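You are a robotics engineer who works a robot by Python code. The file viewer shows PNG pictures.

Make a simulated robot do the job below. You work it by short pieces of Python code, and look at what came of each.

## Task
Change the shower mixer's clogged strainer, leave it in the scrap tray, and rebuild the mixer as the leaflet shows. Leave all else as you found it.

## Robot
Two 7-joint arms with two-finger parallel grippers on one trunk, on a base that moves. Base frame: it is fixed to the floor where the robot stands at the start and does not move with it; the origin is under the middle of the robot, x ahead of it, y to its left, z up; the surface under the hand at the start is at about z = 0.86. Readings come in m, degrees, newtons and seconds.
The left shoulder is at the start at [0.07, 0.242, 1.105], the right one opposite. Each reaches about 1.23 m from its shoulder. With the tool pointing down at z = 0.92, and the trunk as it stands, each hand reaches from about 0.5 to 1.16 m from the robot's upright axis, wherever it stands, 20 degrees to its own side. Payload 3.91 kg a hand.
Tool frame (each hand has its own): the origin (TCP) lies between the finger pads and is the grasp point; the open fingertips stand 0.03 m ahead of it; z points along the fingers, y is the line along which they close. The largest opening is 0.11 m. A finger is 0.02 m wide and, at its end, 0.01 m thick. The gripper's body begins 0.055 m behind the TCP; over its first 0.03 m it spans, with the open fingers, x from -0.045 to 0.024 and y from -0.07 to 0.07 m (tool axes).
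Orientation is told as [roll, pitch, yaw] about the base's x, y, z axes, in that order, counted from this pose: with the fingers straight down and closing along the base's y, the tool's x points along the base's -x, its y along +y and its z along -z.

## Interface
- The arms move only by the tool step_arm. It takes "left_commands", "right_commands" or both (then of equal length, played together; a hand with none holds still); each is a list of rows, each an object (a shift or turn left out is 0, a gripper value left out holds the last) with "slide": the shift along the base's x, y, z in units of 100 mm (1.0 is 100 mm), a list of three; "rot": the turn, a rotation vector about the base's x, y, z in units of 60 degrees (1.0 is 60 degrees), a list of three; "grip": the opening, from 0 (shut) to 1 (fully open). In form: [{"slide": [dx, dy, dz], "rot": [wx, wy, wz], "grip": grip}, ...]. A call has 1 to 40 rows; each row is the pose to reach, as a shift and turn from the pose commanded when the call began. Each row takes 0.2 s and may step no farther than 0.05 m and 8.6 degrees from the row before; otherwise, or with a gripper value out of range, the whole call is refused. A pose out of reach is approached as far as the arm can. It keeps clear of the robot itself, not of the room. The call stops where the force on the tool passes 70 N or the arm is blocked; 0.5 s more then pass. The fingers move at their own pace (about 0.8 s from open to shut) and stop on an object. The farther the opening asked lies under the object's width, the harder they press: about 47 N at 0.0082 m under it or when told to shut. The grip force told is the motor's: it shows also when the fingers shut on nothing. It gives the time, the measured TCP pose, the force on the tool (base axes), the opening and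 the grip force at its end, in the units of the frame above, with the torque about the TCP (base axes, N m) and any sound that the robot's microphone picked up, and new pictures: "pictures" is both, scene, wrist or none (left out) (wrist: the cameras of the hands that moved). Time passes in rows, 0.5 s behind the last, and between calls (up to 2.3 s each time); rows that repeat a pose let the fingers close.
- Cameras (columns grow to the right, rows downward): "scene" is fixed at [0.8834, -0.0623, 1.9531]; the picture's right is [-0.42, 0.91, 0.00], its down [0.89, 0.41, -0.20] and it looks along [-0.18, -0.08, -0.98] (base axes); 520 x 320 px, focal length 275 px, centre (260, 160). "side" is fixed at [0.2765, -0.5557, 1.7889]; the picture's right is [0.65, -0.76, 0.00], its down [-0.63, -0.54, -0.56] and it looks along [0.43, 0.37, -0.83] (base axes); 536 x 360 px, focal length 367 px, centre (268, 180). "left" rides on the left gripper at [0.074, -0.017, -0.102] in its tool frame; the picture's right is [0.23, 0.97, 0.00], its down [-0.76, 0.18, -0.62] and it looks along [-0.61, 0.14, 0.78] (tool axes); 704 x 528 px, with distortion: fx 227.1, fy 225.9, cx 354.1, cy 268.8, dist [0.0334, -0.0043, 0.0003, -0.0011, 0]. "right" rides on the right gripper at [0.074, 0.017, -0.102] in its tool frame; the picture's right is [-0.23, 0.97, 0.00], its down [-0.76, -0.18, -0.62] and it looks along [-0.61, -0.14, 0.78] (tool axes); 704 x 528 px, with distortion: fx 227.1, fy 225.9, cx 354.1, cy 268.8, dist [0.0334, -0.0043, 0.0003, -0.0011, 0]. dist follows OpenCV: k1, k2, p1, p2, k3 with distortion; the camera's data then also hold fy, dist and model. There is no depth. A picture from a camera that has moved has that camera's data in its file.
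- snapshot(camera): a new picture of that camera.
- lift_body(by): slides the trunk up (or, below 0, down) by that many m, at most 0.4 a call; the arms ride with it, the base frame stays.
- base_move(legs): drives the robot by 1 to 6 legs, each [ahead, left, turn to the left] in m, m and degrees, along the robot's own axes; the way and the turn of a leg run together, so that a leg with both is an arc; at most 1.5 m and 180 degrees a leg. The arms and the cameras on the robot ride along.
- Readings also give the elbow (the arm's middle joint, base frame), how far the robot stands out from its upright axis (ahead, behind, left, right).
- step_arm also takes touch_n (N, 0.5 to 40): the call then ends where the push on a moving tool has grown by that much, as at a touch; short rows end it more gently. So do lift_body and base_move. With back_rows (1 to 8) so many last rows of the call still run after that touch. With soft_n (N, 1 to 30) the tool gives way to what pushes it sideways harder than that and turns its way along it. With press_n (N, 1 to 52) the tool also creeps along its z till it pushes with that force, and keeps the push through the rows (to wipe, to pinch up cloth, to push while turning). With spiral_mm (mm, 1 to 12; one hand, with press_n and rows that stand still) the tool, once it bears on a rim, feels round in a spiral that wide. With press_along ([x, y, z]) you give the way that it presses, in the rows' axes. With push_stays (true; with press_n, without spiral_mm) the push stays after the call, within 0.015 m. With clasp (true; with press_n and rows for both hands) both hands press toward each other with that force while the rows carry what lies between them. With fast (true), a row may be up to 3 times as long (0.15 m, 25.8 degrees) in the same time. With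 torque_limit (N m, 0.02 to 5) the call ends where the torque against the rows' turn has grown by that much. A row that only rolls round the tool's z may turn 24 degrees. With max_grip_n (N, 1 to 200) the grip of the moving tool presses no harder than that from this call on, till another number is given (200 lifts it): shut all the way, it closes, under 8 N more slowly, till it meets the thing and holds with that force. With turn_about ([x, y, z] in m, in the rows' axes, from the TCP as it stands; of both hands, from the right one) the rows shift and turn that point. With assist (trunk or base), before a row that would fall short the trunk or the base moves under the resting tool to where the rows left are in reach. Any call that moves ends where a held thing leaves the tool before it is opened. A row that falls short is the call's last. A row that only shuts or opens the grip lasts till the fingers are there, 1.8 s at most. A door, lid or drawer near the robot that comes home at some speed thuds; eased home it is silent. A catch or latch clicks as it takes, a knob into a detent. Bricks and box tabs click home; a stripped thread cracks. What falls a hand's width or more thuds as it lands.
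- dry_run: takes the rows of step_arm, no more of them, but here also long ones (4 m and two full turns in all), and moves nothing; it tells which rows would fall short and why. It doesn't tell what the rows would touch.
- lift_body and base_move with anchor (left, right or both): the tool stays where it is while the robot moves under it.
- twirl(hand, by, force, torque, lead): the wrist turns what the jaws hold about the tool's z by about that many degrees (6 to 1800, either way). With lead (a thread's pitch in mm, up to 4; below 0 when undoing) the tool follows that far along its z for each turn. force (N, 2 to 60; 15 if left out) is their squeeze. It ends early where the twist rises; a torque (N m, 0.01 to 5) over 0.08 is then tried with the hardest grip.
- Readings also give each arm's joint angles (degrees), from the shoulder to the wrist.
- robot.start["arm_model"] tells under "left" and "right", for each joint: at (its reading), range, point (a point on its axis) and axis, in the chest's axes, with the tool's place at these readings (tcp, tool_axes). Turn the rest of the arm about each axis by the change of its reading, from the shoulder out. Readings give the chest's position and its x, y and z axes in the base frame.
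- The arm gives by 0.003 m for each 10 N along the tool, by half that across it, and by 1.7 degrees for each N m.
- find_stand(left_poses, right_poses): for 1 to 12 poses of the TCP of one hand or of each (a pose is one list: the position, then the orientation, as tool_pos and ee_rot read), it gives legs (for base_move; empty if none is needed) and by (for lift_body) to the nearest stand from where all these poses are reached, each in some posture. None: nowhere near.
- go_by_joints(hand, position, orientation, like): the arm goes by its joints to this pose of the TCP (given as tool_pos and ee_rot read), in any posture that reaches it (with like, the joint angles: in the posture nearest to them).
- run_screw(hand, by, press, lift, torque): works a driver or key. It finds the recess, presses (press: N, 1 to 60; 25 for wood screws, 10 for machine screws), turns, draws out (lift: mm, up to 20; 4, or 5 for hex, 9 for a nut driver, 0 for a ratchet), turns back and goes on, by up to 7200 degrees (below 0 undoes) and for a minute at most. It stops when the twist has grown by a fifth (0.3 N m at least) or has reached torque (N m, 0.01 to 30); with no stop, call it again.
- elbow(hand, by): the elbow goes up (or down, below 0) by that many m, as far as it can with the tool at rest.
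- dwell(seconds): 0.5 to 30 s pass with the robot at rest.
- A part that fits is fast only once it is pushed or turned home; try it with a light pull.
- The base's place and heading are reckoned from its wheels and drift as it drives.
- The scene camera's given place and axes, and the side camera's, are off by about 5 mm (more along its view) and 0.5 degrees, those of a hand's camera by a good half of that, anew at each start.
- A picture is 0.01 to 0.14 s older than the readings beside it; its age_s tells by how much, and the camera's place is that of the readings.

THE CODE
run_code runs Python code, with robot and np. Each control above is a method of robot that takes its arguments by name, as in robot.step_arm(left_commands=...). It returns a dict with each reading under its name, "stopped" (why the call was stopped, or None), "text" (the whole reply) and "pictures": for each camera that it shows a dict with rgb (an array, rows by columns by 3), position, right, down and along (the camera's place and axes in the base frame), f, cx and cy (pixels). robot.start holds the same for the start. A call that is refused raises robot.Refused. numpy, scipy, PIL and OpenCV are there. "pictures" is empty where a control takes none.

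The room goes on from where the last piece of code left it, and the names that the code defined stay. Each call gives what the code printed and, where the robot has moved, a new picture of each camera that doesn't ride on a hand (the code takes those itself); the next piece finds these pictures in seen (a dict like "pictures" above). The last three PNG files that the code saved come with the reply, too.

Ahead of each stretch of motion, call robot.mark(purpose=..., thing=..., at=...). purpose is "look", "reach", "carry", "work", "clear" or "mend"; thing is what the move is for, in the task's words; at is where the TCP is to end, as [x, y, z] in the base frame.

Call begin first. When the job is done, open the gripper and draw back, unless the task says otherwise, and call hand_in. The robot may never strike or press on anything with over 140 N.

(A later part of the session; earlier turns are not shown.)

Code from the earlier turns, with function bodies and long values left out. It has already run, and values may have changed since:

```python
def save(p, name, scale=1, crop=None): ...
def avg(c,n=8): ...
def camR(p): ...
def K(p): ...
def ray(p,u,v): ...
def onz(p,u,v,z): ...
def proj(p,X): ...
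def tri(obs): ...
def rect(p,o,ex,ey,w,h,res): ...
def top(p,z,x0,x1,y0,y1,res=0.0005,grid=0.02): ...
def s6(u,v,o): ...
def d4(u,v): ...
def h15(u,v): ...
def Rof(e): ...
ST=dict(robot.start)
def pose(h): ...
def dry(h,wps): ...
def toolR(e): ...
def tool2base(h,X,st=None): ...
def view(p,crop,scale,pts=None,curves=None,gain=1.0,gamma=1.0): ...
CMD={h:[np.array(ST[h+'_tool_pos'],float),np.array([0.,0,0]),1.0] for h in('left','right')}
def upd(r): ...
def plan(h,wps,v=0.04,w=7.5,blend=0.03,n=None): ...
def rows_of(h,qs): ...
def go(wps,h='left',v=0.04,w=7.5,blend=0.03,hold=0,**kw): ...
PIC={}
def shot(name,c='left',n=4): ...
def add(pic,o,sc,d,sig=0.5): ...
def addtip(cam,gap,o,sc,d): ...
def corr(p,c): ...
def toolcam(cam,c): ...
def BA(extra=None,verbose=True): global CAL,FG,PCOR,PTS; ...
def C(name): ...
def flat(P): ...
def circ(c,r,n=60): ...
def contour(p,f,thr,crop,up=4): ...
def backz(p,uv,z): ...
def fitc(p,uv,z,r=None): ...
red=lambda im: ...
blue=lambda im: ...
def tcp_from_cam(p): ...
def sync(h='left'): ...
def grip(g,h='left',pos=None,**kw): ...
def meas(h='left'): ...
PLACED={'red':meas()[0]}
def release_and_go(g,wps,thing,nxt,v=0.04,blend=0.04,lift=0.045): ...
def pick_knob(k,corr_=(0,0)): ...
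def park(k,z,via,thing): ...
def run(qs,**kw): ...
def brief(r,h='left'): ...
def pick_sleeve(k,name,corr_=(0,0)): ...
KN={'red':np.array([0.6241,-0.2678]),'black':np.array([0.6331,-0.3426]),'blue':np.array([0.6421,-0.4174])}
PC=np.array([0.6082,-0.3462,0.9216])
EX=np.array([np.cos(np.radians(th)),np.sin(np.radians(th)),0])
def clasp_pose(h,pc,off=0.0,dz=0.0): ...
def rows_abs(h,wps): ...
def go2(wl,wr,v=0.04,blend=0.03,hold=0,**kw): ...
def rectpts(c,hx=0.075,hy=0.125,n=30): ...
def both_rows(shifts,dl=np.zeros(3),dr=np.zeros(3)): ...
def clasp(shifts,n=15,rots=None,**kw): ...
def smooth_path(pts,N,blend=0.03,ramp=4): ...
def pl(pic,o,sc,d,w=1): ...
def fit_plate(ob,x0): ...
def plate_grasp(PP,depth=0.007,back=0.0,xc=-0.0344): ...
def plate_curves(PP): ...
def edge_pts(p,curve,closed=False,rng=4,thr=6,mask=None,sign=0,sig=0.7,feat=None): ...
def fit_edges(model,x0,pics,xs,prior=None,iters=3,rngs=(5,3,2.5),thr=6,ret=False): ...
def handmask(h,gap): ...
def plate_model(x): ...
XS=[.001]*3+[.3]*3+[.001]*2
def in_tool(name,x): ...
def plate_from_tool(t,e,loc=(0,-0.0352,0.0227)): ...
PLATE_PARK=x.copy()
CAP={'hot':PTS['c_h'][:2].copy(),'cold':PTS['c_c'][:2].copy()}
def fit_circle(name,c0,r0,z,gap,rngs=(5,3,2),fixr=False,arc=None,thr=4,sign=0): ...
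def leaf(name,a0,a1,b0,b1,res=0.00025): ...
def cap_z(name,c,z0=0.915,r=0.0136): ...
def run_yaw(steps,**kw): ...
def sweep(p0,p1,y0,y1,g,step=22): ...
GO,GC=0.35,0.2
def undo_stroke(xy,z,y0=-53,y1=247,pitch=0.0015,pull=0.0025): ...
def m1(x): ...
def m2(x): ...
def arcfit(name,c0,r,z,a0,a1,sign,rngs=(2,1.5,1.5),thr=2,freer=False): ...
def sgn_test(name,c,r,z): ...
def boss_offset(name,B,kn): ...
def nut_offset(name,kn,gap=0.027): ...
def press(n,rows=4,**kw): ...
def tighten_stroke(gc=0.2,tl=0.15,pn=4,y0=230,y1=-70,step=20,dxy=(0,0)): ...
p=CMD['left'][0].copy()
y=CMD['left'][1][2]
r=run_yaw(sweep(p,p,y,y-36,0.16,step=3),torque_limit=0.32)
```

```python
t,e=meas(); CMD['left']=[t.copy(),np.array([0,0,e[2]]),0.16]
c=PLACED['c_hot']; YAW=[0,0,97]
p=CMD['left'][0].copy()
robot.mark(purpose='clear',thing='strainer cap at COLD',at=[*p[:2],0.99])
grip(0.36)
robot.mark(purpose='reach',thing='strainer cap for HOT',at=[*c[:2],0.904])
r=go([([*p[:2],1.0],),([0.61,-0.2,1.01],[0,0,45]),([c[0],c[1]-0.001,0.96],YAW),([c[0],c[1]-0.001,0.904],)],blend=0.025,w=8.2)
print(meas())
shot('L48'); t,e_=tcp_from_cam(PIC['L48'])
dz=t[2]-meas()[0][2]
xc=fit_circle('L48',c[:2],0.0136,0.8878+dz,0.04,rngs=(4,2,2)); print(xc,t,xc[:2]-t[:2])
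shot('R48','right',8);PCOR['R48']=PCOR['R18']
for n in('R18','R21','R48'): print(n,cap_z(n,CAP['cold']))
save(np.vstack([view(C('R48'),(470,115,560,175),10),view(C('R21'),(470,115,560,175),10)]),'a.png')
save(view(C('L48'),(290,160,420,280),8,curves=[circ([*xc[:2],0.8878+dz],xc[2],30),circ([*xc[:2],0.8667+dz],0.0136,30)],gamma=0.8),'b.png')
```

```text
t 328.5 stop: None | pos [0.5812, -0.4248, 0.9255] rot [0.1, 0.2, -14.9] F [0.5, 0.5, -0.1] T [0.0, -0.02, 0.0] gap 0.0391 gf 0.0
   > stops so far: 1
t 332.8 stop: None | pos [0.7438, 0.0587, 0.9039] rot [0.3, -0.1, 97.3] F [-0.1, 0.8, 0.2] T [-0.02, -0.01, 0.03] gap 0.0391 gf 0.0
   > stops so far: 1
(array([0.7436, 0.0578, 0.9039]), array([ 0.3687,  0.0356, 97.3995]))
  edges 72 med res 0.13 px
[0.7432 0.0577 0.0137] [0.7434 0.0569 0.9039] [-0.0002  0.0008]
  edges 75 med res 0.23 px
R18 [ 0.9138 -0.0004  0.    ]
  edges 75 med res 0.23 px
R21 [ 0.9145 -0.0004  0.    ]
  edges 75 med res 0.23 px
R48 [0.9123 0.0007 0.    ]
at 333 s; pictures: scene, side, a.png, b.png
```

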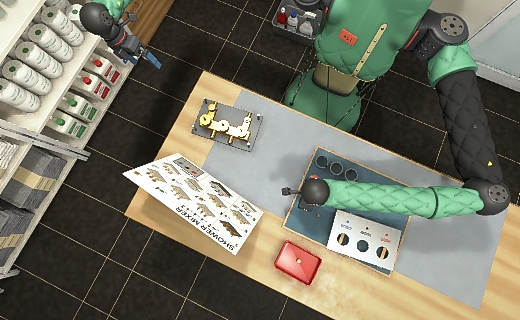

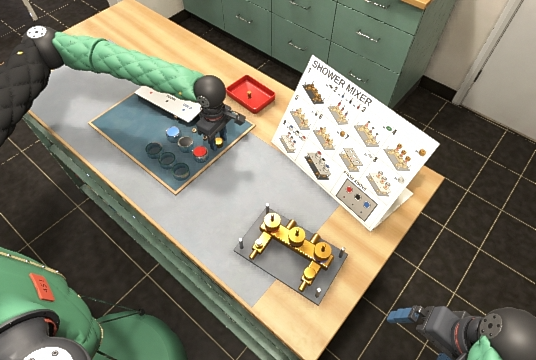

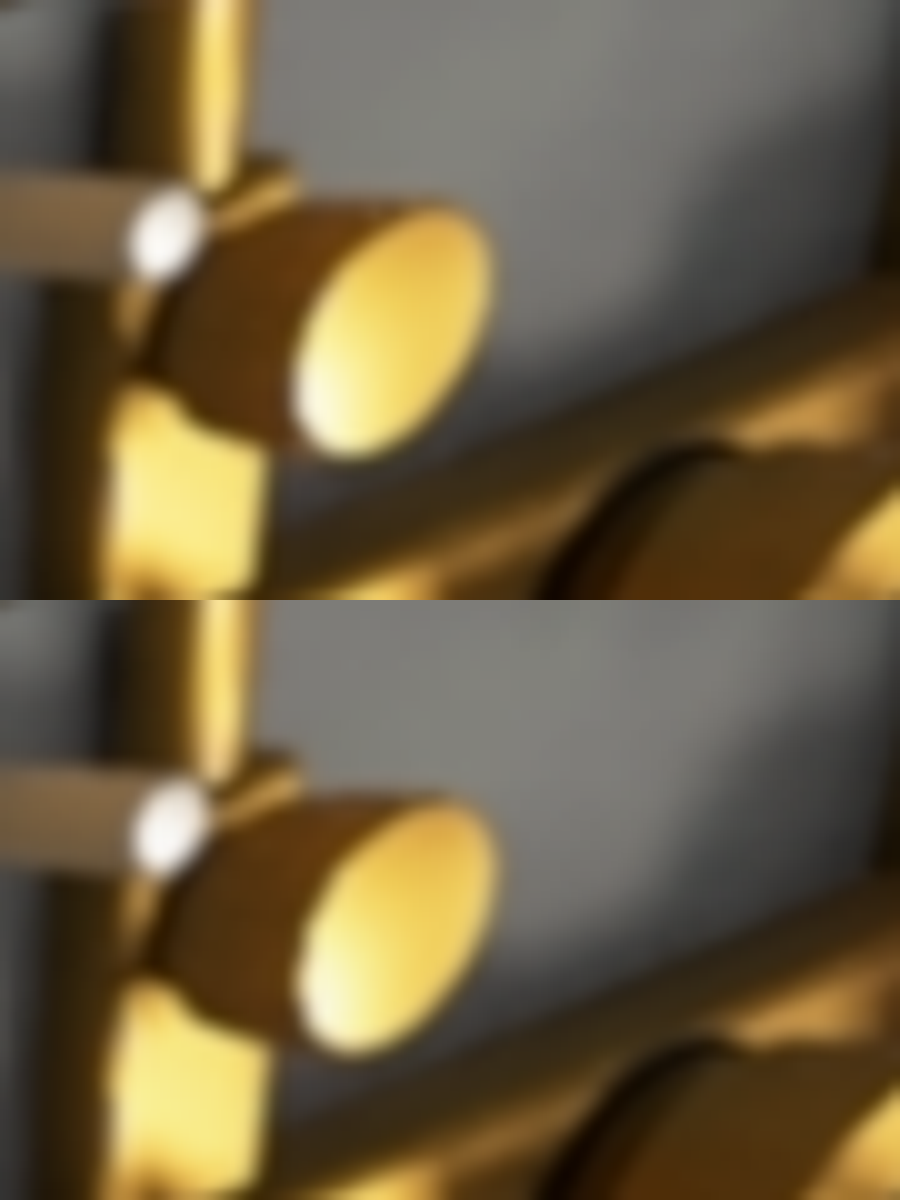

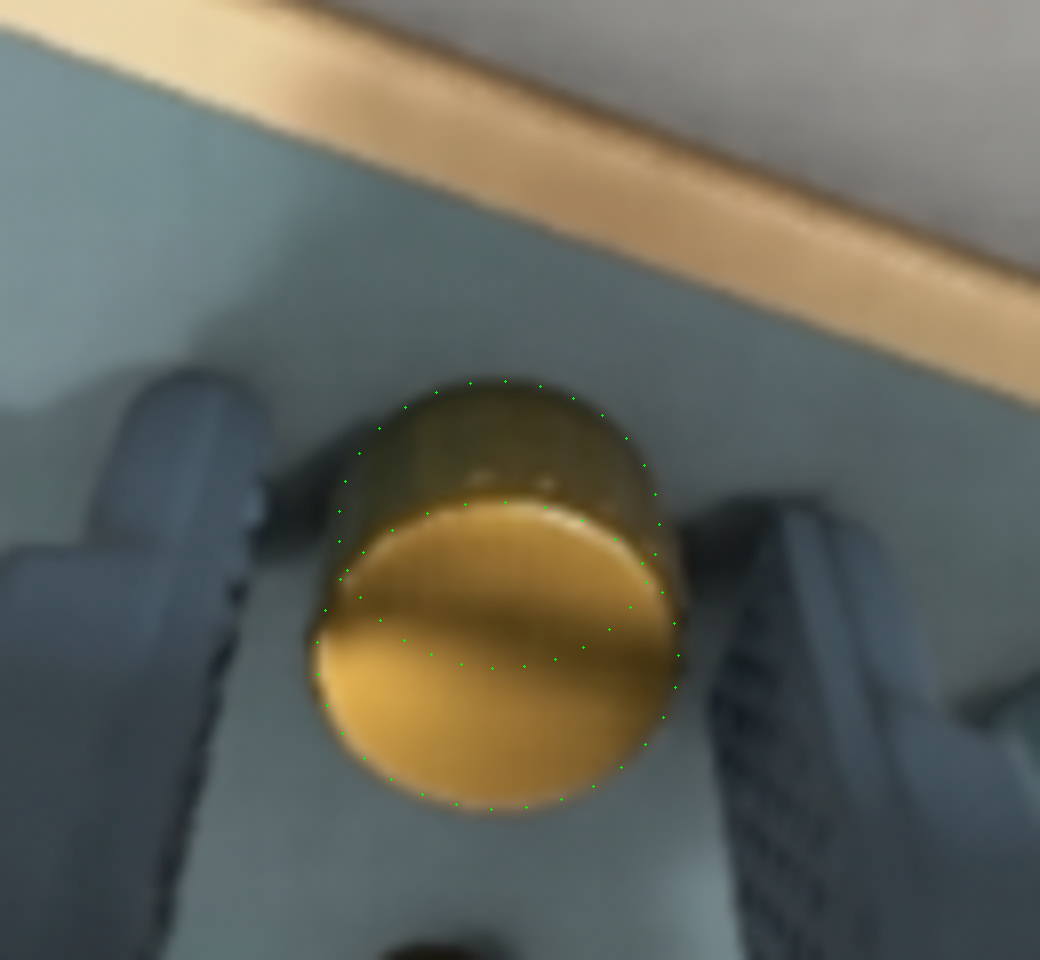

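```python
p=CMD['left'][0]+[-0.0002,0.0005,0]
r=grip(0.2,pos=p)
shot('G2_c_hot',n=8); t,e_=tcp_from_cam(PIC['G2_c_hot']); dz=t[2]-meas()[0][2]
xc=fit_circle('G2_c_hot',t[:2],0.0136,0.8878+dz,0.027,rngs=(3,2,2),fixr=True); print('in hand',(np.r_[xc[:2]-t[:2],0])@toolR(e_))
B=CAP['hot']+[0.0003,0]
robot.mark(purpose='carry',thing='strainer cap onto the hot bore',at=[*B,0.933])
q=plan('left',[([p[0],p[1],0.965],[0,0,105]),([0.60,-0.12,1.0],[0,0,185]),([*B,0.995],[0,0,225]),([*B,0.96],[0,0,230])],0.04,8.2,0.03)
q+=[np.r_[B,z,0,0,230,0.2] for z in(0.957,0.955,0.954)]
r=run({'left':q})
print(meas(),ST['left_joint angles'])
shot('L49',n=8); d=nut_offset('L49',KN['red'])
```

```text
t 333.8 stop: None | pos [0.7431, 0.0588, 0.9036] rot [0.3, -0.2, 97.3] F [-0.2, -0.2, -0.3] T [-0.02, -0.02, -0.02] gap 0.0269 gf 28.0
   > stops so far: 1
  edges 41 med res 0.14 px
in hand [0.     0.0001 0.    ]
t 338.6 stop: None | pos [0.5628, -0.2736, 0.9548] rot [-0.2, -0.1, -129.8] F [0.1, 0.5, -1.1] T [-0.03, 0.03, 0.0] gap 0.0269 gf 27.6
   > stops so far: 1
(array([ 0.5625, -0.2744,  0.9547]), array([  -0.0724,   -0.2235, -129.7073])) [103.8, 2.2, -97.5, 103.3, -78.3, 79.8, 149.5]
  edges 67 med res 0.16 px
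tcp [ 0.5622 -0.2752  0.9546] reading [0.5628, -0.2736, 0.9548] boss-tcp [-0.0006 -0.001 ]
at 339 s; pictures: scene, side, a.png
```

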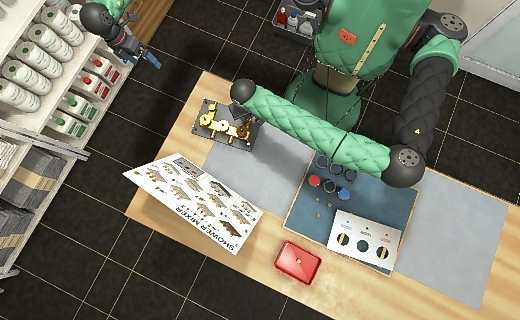

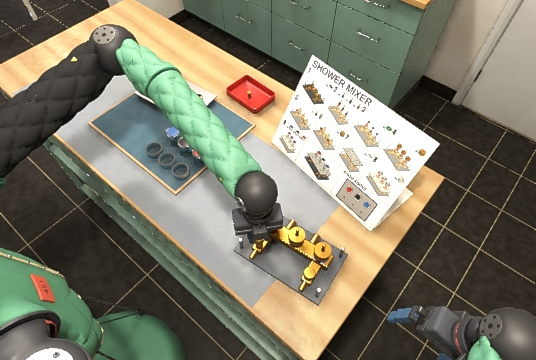

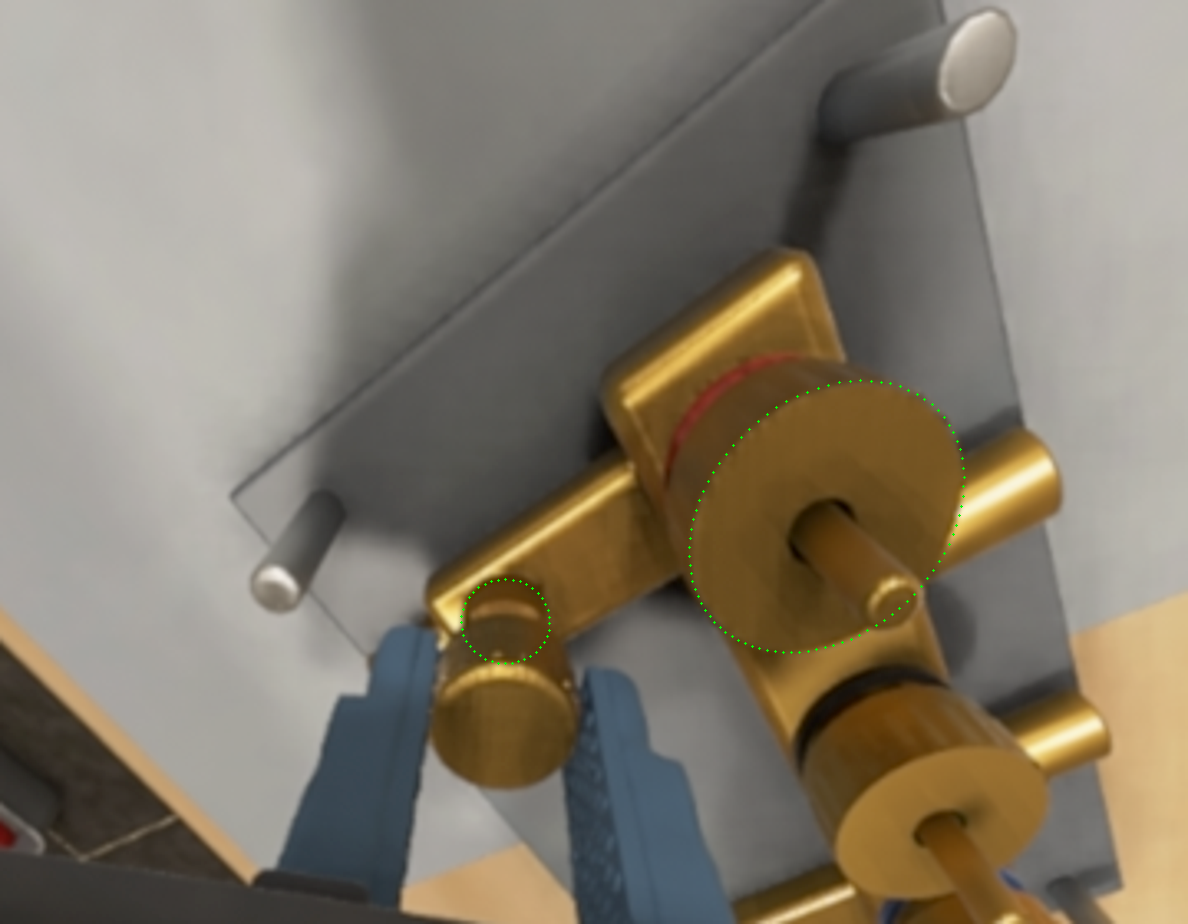

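```python
p=CMD['left'][0]+[-0.0005,-0.0008,0]; z0=p[2]-0.0007
r=run_yaw([(np.r_[p[:2],z0-dz],230,0.2) for dz in(0.004,0.008,0.011,0.0135,0.0155,0.0175,0.0195,0.0215,0.023)],touch_n=4)
t,e=meas(); print(t,e); CMD['left'][0][2]=t[2]
shot('L50',n=4); d=nut_offset('L50',KN['red'])
```

```text
t 341.0 stop: stopped in row 9 (left hand): the force on the tool changed by as much as was asked; the commanded pose now lies on the row's line, as far along as the tool got | pos [0.5618, -0.2757, 0.9339] rot [-0.3, -0.3, -129.7] F [-1.8, 2.1, -0.8] T [-0.01, -0.02, 0.04] gap 0.0269 gf 27.5
   > stops so far: 1
   mean F None j [102.6, 1.7, -98.7, 103.1, -79.4, 78.9, 149.6] ["left joints allow a turn about the tool's z of: [320.0, -20.0]"]
[ 0.5617 -0.2763  0.9335] [  -0.3708   -0.2587 -129.7448]
  edges 63 med res 0.25 px
tcp [ 0.5616 -0.277   0.9331] reading [0.5618, -0.2757, 0.9339] boss-tcp [0.0002 0.0004]
at 341 s; pictures: scene, side, a.png
```

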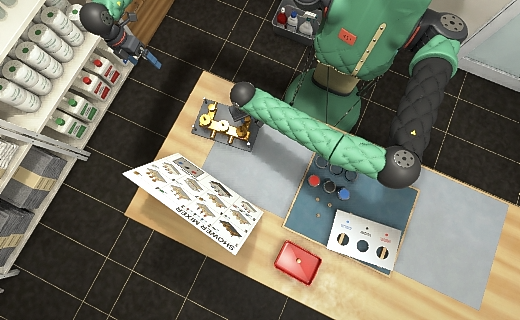

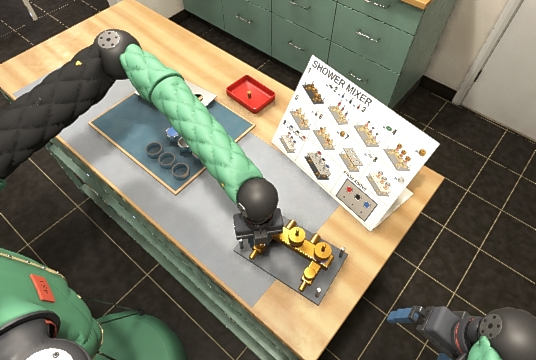

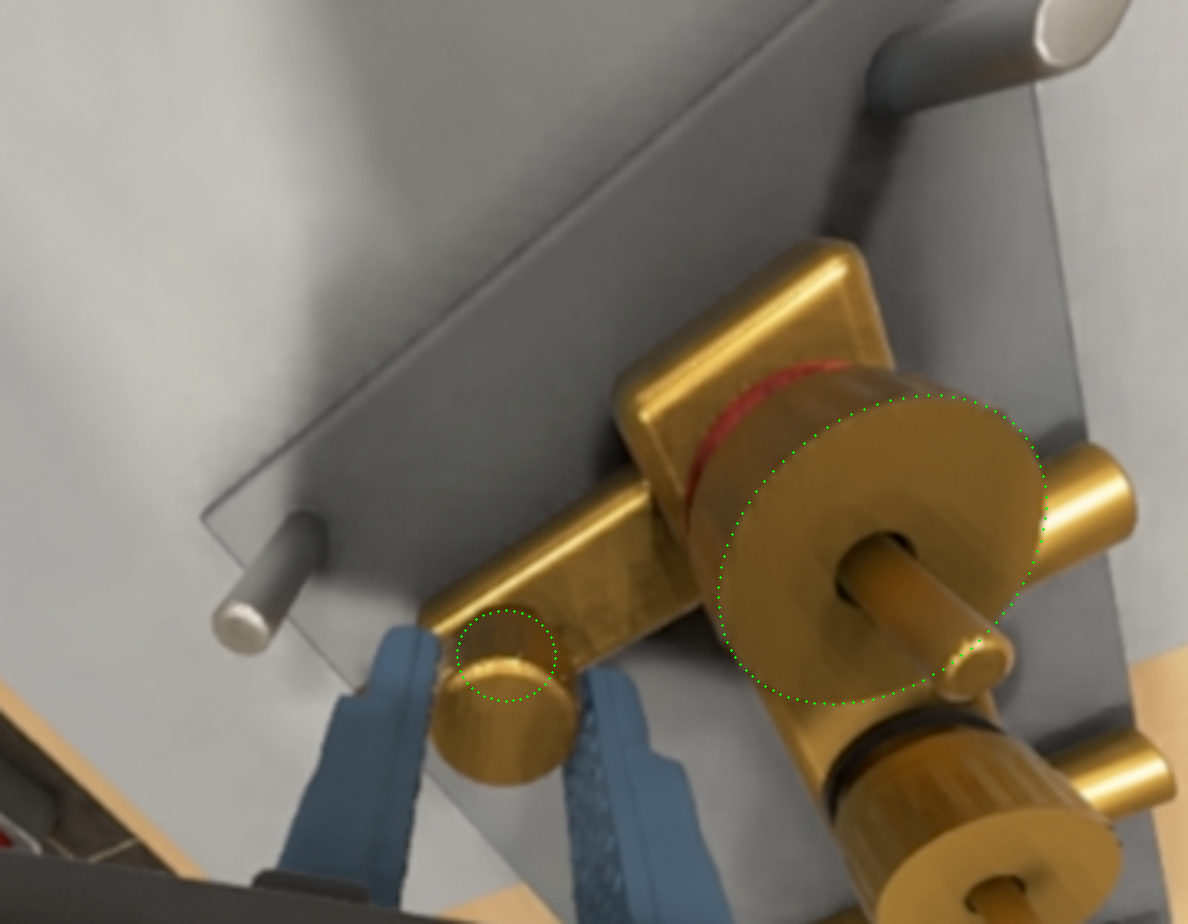

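```python
CMD['left'][1][2]=230
robot.mark(purpose='work',thing='strainer cap at HOT, screw on',at=[*CAP['hot'],0.927])
p=CMD['left'][0].copy()
r=run_yaw(sweep(p,p,230,-70,0.2,step=20),press_n=4,torque_limit=0.15)
t,e=meas(); print(t,e); CMD['left'][0][2]=t[2]
n=1
while not r['stopped'] and n<3:
    r=tighten_stroke(); n+=1
if not r['stopped']:
    r=tighten_stroke(gc=0.16,tl=0.22,pn=3,step=12); n+=1
print(n,CMD['left'])
```

```text
t 345.2 stop: None | pos [0.5622, -0.2757, 0.9329] rot [0.3, 0.2, -69.7] F [-1.6, 5.0, 4.3] T [0.16, 0.08, -0.01] gap 0.0269 gf 27.4
   > stops so far: 1
   mean F None j [92.9, 2.3, -90.0, 103.1, -87.8, 89.4, -148.9] ["left joints allow a turn about the tool's z of: [20.0, -320.0]"]
[ 0.5626 -0.2763  0.9328] [  0.2338   0.1229 -69.7737]
t 350.6 stop: None | pos [0.5628, -0.2761, 0.9301] rot [-0.4, -0.2, -130.0] F [-5.8, 4.0, 0.8] T [0.05, 0.05, 0.0] gap 0.0267 gf 20.6
   > stops so far: 1
   mean F None j [100.5, 1.9, -96.7, 103.0, -81.1, 81.3, 149.8] ["left joints allow a turn about the tool's z of: [320.0, -20.0]"]
t 354.8 stop: None | pos [0.563, -0.276, 0.9296] rot [0.0, 0.0, -69.9] F [-3.6, 3.9, 3.6] T [0.13, 0.16, 0.03] gap 0.0266 gf 23.5
   > stops so far: 1
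   mean F None j [92.4, 2.3, -89.5, 103.1, -88.0, 90.0, -149.1] ["left joints allow a turn about the tool's z of: [20.0, -320.0]"]
   -> [ 0.5629 -0.2765  0.9301] [  0.0766   0.093  -69.8247]
t 360.0 stop: None | pos [0.5618, -0.2755, 0.9284] rot [0.1, -0.3, -129.8] F [-3.7, 5.0, -0.1] T [-0.01, -0.01, 0.04] gap 0.0268 gf 23.5
   > stops so far: 1
   mean F None j [98.1, 2.3, -94.9, 103.2, -83.4, 83.2, 150.5] ["left joints allow a turn about the tool's z of: [320.0, -20.0]"]
t 364.2 stop: None | pos [0.5638, -0.2758, 0.9274] rot [0.2, 0.1, -69.5] F [-0.9, 6.5, 3.7] T [0.16, 0.14, -0.01] gap 0.0264 gf 23.2
   > stops so far: 1
   mean F None j [91.9, 2.3, -89.4, 103.2, -88.5, 90.2, -148.7] ["left joints allow a turn about the tool's z of: [20.0, -320.0]"]
   -> [ 0.5635 -0.2758  0.9277] [  0.3089   0.0044 -69.658 ]
t 369.7 stop: None | pos [0.5623, -0.2752, 0.9256] rot [-0.3, 0.0, -129.8] F [-3.2, 3.0, 0.4] T [0.06, 0.01, 0.01] gap 0.0267 gf 43.8
   > stops so far: 1
   mean F None j [96.8, 2.2, -93.6, 103.1, -84.4, 85.0, 150.6] ["left joints allow a turn about the tool's z of: [320.0, -20.0]"]
t 375.0 stop: stopped in row 19 (left hand): the torque grew by the amount asked; the commanded pose is now the measured one | pos [0.5629, -0.2749, 0.9254] rot [0.2, -0.2, 13.0] F [0.6, 1.9, 0.6] T [-0.05, -0.06, -0.08] gap 0.0267 gf 44.1
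   > stops so far: 1
   mean F None j [92.5, 2.4, -89.8, 103.2, -88.0, 89.8, -66.2] ["left joints allow a turn about the tool's z of: [100.0, -240.0]"]
   -> [ 0.5627 -0.2758  0.9258] [ 0.2732 -0.0739 12.9314]
4 [array([ 0.5623, -0.2763,  0.9258]), array([ 0.,  0., 13.]), 0.16]
at 375 s; pictures: scene, side
```

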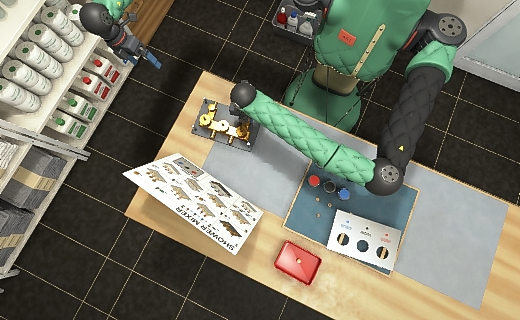

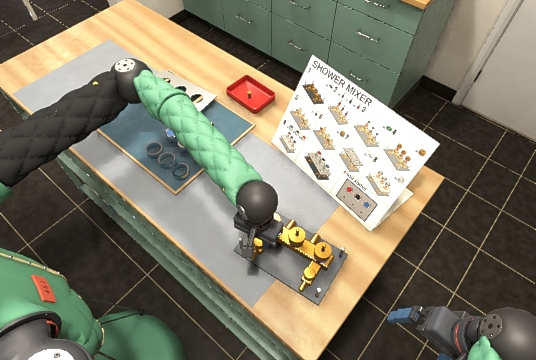

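```python
p=CMD['left'][0].copy(); y=CMD['left'][1][2]
r=run_yaw(sweep(p,p,y,y-36,0.16,step=3),torque_limit=0.32)
print(meas())
cam=toolcam('left',CAL['left'])
def onx(u,v,x=0.0097):
    r_=ray(cam,u,v); o_=np.array(cam['position']); return o_+r_*(x-o_[0])/r_[0]
im=view(PIC['L16'],(190,180,320,290),9,gamma=0.7); save(im,'a.png')
im=view(PIC['L16'],(390,215,520,325),9,gamma=0.7); save(im,'b.png')
save(view(C('R26'),(560,50,704,160),9,gamma=0.6),'c.png')
```

```text
t 379.3 stop: None | pos [0.5635, -0.2751, 0.925] rot [0.3, 0.1, -22.6] F [1.4, 1.2, -0.4] T [0.0, -0.05, 0.12] gap 0.0263 gf 42.3
   > stops so far: 1
   mean F None j [92.0, 2.3, -89.4, 103.0, -88.3, 90.3, -101.9] ["left joints allow a turn about the tool's z of: [60.0, -270.0]"]
(array([ 0.5641, -0.2765,  0.9255]), array([  0.2   ,   0.0767, -22.6756]))
at 379 s; pictures: scene, side, a.png, b.png, c.png
```

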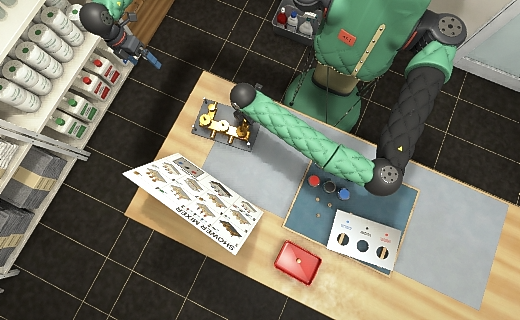

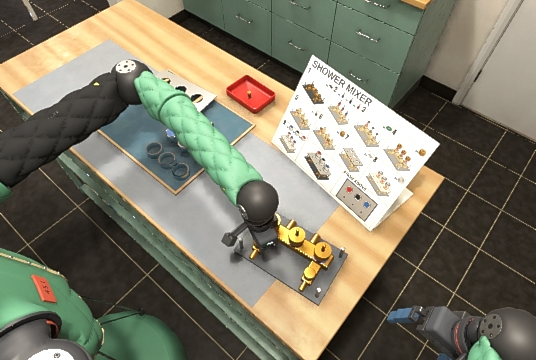

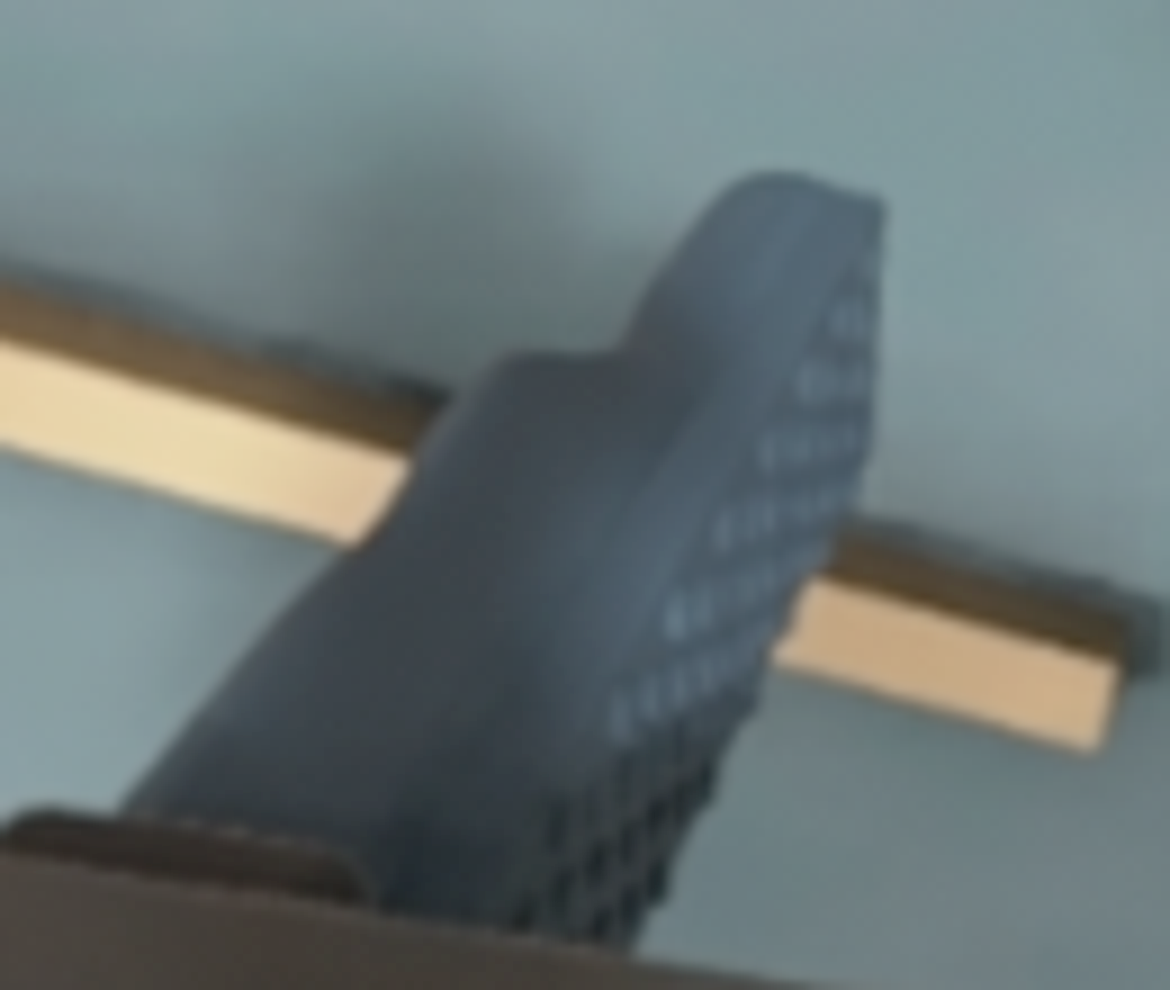

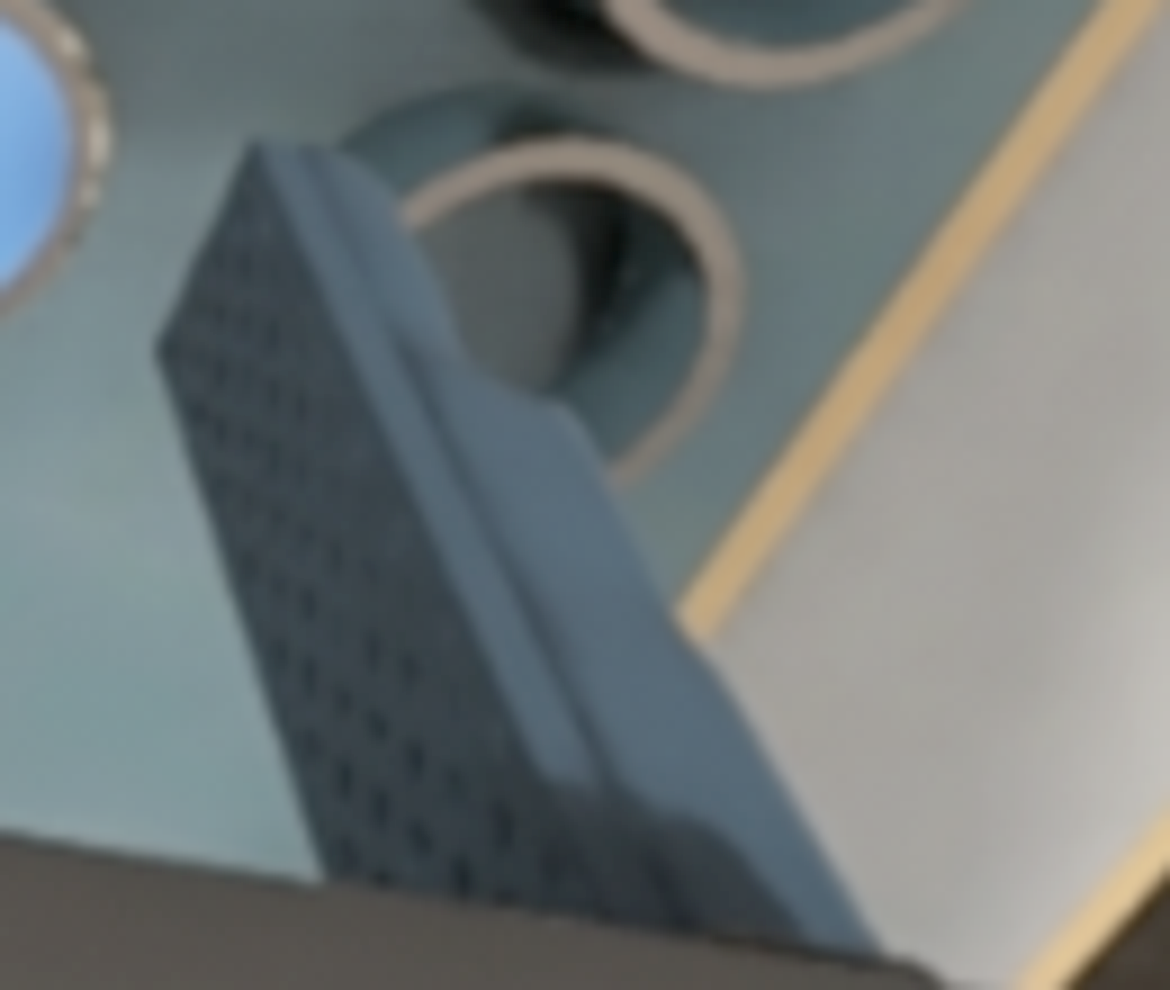

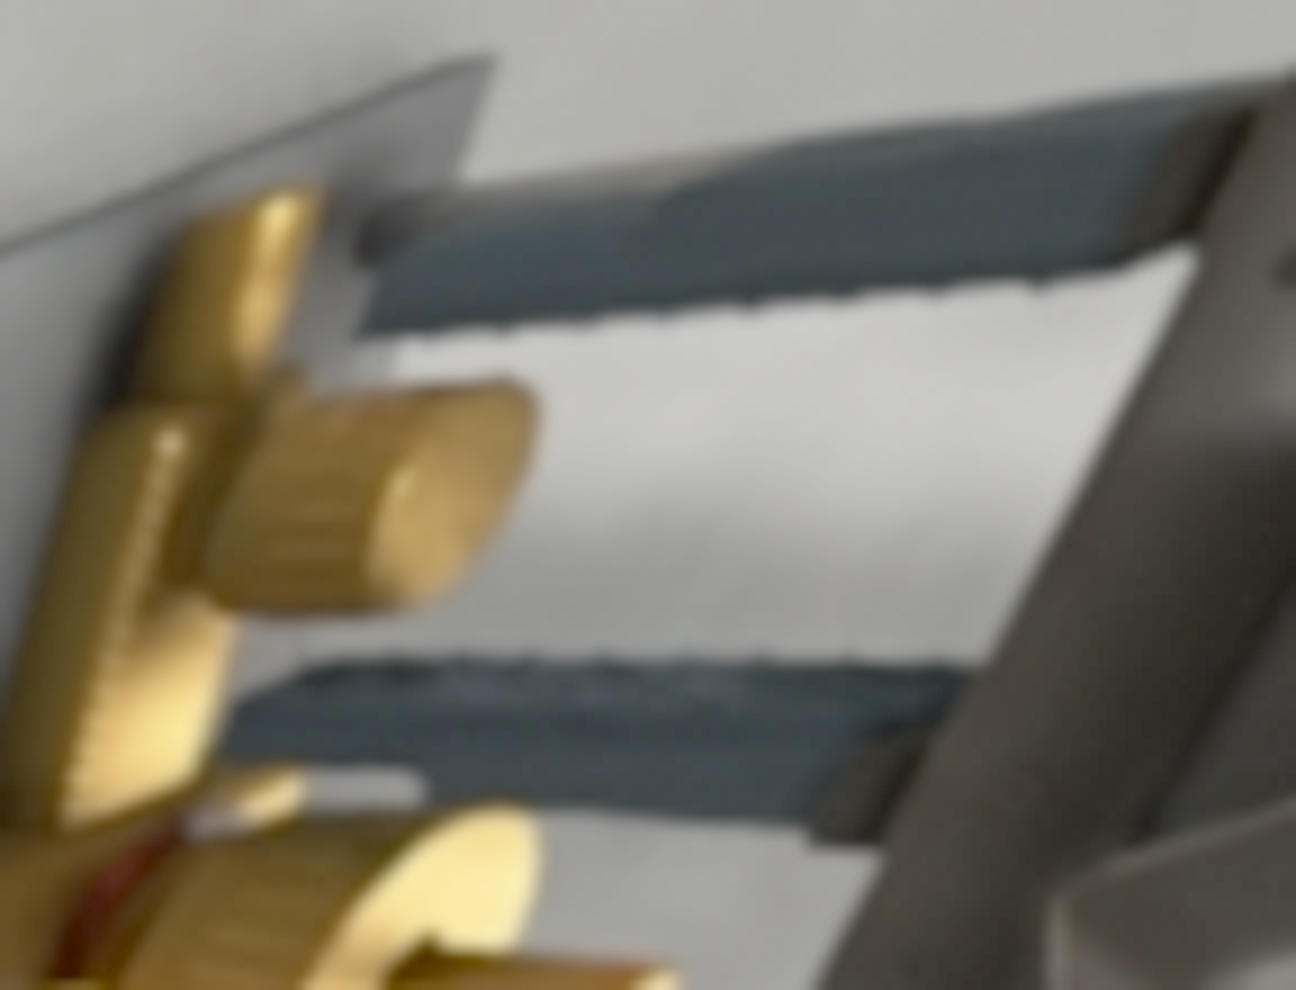

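```python
p=CMD['left'][0].copy(); y=CMD['left'][1][2]
r=run_yaw([(p,y,0.0)]+sweep(p,p,y,y-24,0.0,step=4),torque_limit=0.2)
print(meas())
def zz(o,U,V,sc=9): return o[0]+(U+.5)/sc-.5,o[1]+(V+.5)/sc-.5
for U,V in[(884,203),(790,173),(735,185),(670,270),(622,347),(510,353),(415,450),(345,552),(120,805)]:
    X=onx(*zz((190,180),U,V)); print('z from tip %.1f thick %.1f'%((0.0308-X[2])*1000,(-X[1]-0.0817/2)*1000))
for U,V in[(255,143),(335,150),(400,210),(465,355),(560,402),(680,620),(720,670),(880,945)]:
    X=onx(*zz((390,215),U,V)); print('z from tip %.1f thick %.1f'%((0.0308-X[2])*1000,(X[1]-0.0817/2)*1000))
```

```text
t 381.6 stop: stopped in row 7 (left hand): the torque grew by the amount asked; the commanded pose is now the measured one | pos [0.5625, -0.2756, 0.9255] rot [0.0, -0.1, -41.9] F [1.9, 1.5, -0.3] T [-0.02, -0.06, -0.08] gap 0.0259 gf 40.4
   > stops so far: 1
   mean F None j [91.8, 2.4, -89.1, 103.3, -88.7, 90.2, -121.0] ["left joints allow a turn about the tool's z of: [50.0, -290.0]"]
(array([ 0.5631, -0.2764,  0.9263]), array([  0.0789,  -0.2404, -41.9041]))
z from tip 0.9 thick 0.9
z from tip -0.4 thick 7.3
z from tip 3.1 thick 9.9
z from tip 16.3 thick 10.0
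z from tip 26.4 thick 9.6
z from tip 29.5 thick 14.5
z from tip 40.6 thick 15.0
z from tip 50.1 thick 14.4
z from tip 69.2 thick 14.9
z from tip 0.7 thick 0.9
z from tip -1.0 thick 7.6
z from tip 6.4 thick 10.5
z from tip 24.8 thick 9.6
z from tip 28.2 thick 15.0
z from tip 48.7 thick 14.6
z from tip 52.5 thick 15.4
z from tip 70.9 thick 15.4
at 382 s; pictures: scene, side
```

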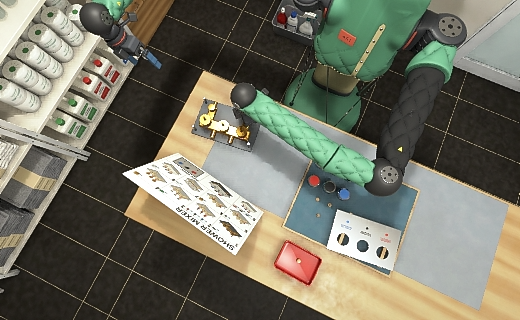

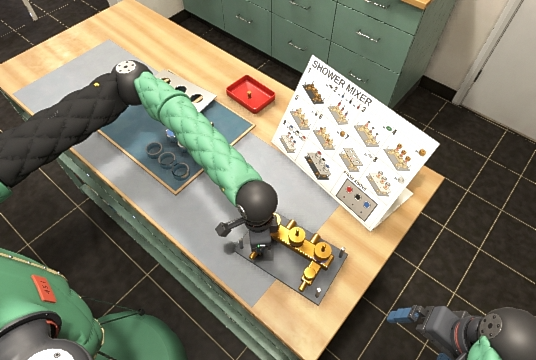

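```python
t,e=meas(); CMD['left']=[t.copy(),np.array([0,0,e[2]]),0.0]
p=CMD['left'][0].copy()
robot.mark(purpose='clear',thing='strainer cap at HOT',at=[*p[:2],0.99])
grip(0.36)
PP=PLATE_PARK[:6].copy(); PP[3:5]=0
g,eg=plate_grasp(PP,depth=0.006,xc=-0.0363); g[2]=0.9135; eg=[0,0,96.9]; print(g,eg)
robot.mark(purpose='reach',thing='cover plate on the rails',at=g.tolist())
q=plan('left',[([*p[:2],1.0],),([0.60,-0.12,1.005],[0,0,0],0.6),([*g[:2],0.965],eg,0.88),([*g[:2],0.932],)],0.04,8.2,0.025)
q+=[np.r_[g[:2],z,eg,0.88] for z in(0.928,0.926,0.925)]
r=run({'left':q})
print(meas())
shot('L51'); t,e=tcp_from_cam(PIC['L51'])
x=fit_edges(plate_model,[*PP,0.0227,0.0049],[(C('L51'),handmask('left',0.097))],XS,prior=[.003]*3+[1]*3+[.0002,.002],rngs=(7,4,2.5)); print(x)
print(in_tool('L51',x))
save(view(C('L51'),(130,0,580,330),2.6,curves=[c[0] for c in plate_model(x)]),'a.png')
shot('R51','right',8);PCOR['R51']=PCOR['R18']
save(np.vstack([view(C('R51'),(470,70,650,175),6),view(C('R21'),(470,70,650,175),6)]),'b.png')
```

```text
t 382.4 stop: None | pos [0.5623, -0.2757, 0.9253] rot [0.0, -0.1, -41.9] F [-0.7, -0.5, 0.2] T [0.01, -0.02, -0.01] gap 0.0402 gf 0.1
   > stops so far: 1
[0.7598 0.317  0.9135] [0, 0, 96.9]
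t 387.4 stop: None | pos [0.7598, 0.3181, 0.9245] rot [0.2, 0.0, 97.0] F [0.1, 0.1, -0.6] T [0.0, 0.02, 0.01] gap 0.0961 gf 0.1
   > stops so far: 1
(array([0.7601, 0.3177, 0.9254]), array([ 0.1624, -0.0934, 96.9251]))
  edges 152 med res 0.18 px
[ 0.7965  0.3211  0.8898  0.4156 -0.0756  6.7692  0.0227  0.0049]
(array([ 0.0007, -0.0364,  0.0365]), array([ 0.2388, -0.3224,  0.1551]))
at 387 s; pictures: scene, side, a.png, b.png
```

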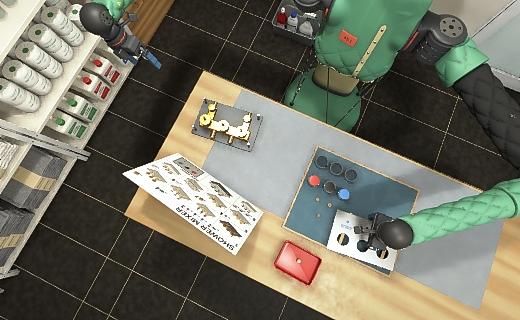

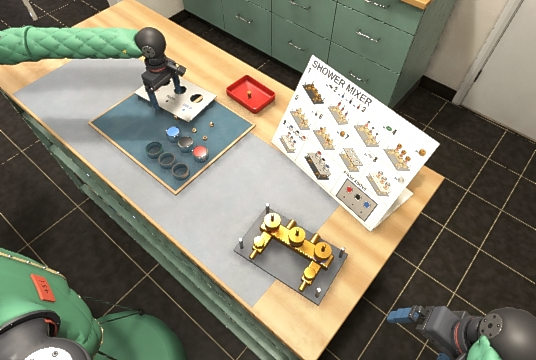

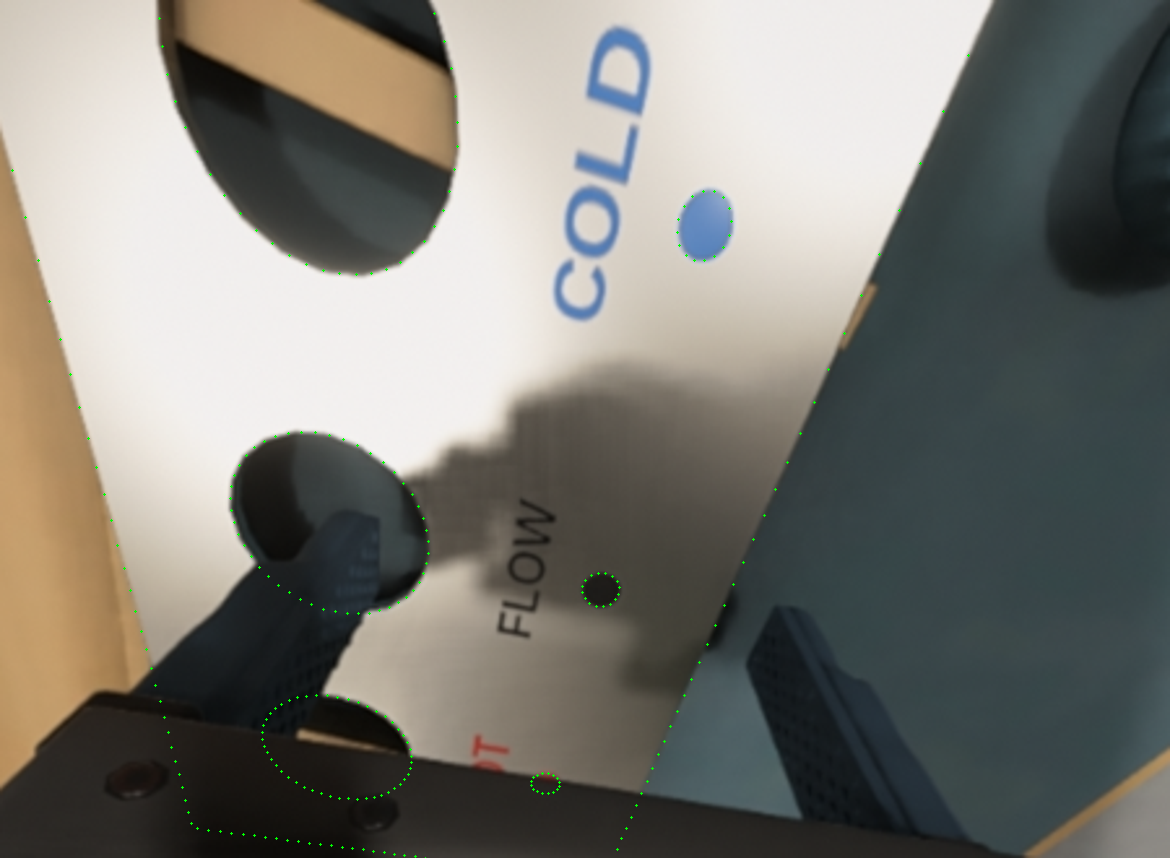

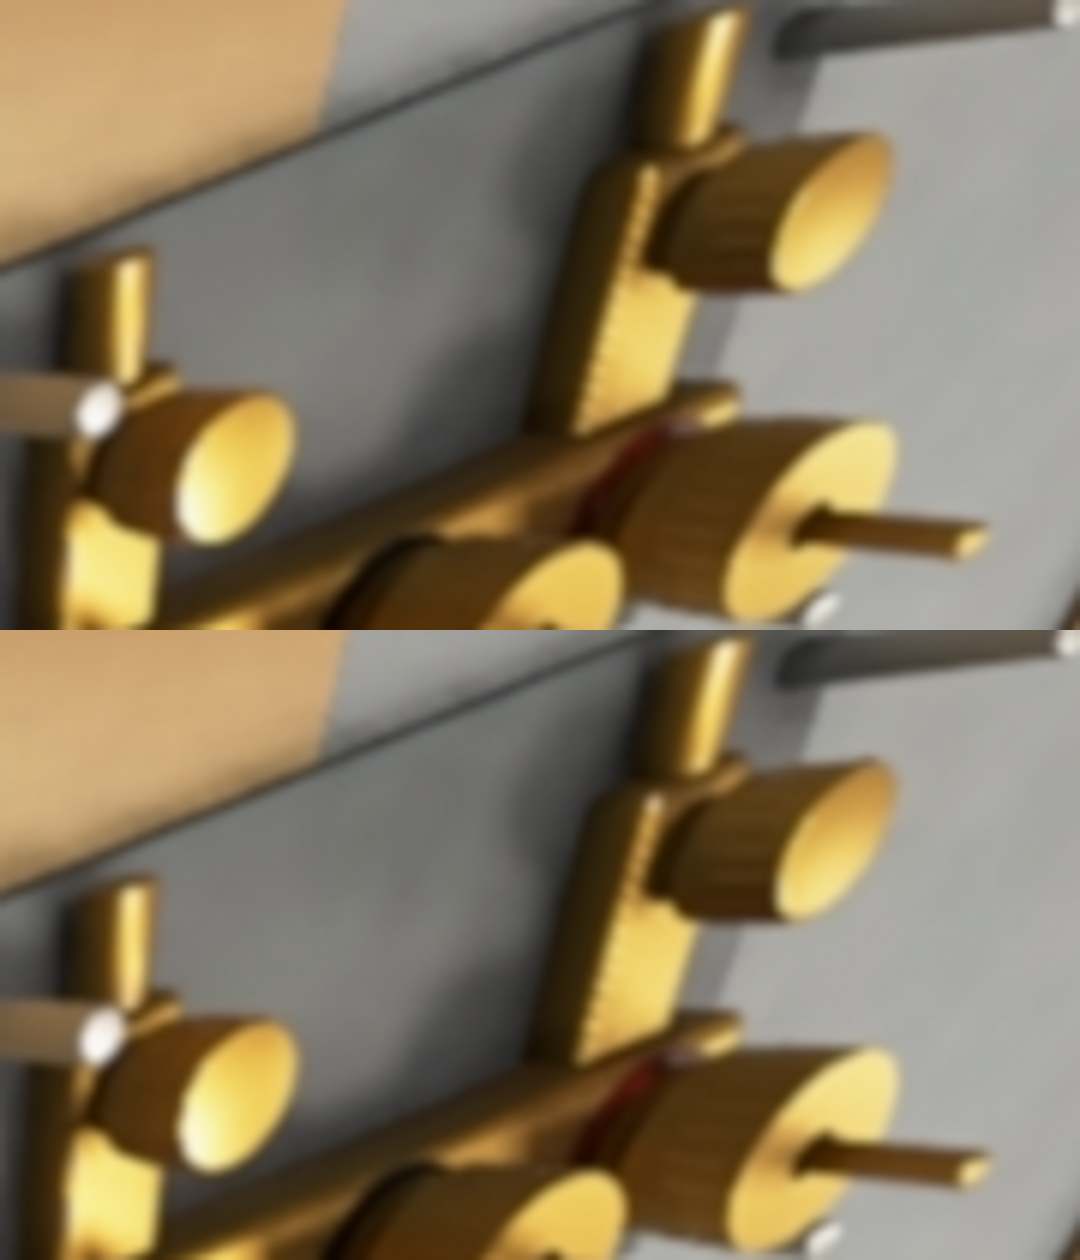

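```python
p=CMD['left'][0].copy(); e=CMD['left'][1]
r=run({'left':[np.r_[p+[0,-0.0004,-dz],e,0.88] for dz in(0.005,0.009,0.011,0.0118)]})
shot('L52'); x=fit_edges(plate_model,[*PP,0.0227,0.0049],[(C('L52'),handmask('left',0.097))],XS,prior=[.003]*3+[1]*3+[.0002,.002],rngs=(7,4,2.5)); loc,rv=in_tool('L52',x); print(loc,rv)
assert 0.0225<loc[2]<0.0258
r=grip(0.0,max_grip_n=35)
assert 0.074<r['left_finger_gap']<0.082
robot.mark(purpose='carry',thing='cover plate onto the mixer',at=[*(PC[:2]-0.0363*EX[:2]),0.962])
r=go([(CMD['left'][0]+[0,0,0.012],)],v=0.005)
shot('L53'); t,e=tcp_from_cam(PIC['L53'])
x=fit_edges(plate_model,[*plate_from_tool(t,e,(0,-0.0363,loc[2])),0.0227,0.0049],[(C('L53'),handmask('left',0.08))],XS,prior=[.003]*3+[2]*3+[.0002,.002],rngs=(7,4,2.5)); print(x)
LOC,RV=in_tool('L53',x); print(LOC,RV)
save(view(C('L53'),(130,0,580,330),2.6,curves=[c[0] for c in plate_model(x)]),'a.png')
```

```text
t 388.5 stop: None | pos [0.7589, 0.3183, 0.9124] rot [0.2, -0.1, 96.9] F [-0.4, 0.4, 0.1] T [-0.02, 0.0, 0.03] gap 0.0961 gf 0.1
   > stops so far: 1
  edges 140 med res 0.19 px
[ 0.0002 -0.037   0.0245] [ 0.2455 -0.1808  0.1221]
t 390.1 stop: None | pos [0.759, 0.3182, 0.9121] rot [0.2, -0.3, 97.1] F [-0.7, 0.0, 0.2] T [-0.05, 0.11, 0.01] gap 0.0776 gf 27.7
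   > stops so far: 1
t 391.3 stop: None | pos [0.7578, 0.3165, 0.9244] rot [0.1, -0.3, 97.0] F [-0.2, 0.5, -1.1] T [-0.01, 0.08, 0.05] gap 0.0776 gf 28.3
   > stops so far: 1
  edges 124 med res 0.16 px
[ 0.7947  0.3202  0.9009  0.238  -0.1138  6.777   0.0227  0.0049]
[-0.0001 -0.0362  0.0242] [0.2656 0.0689 0.1448]
at 391 s; pictures: scene, side, a.png
```

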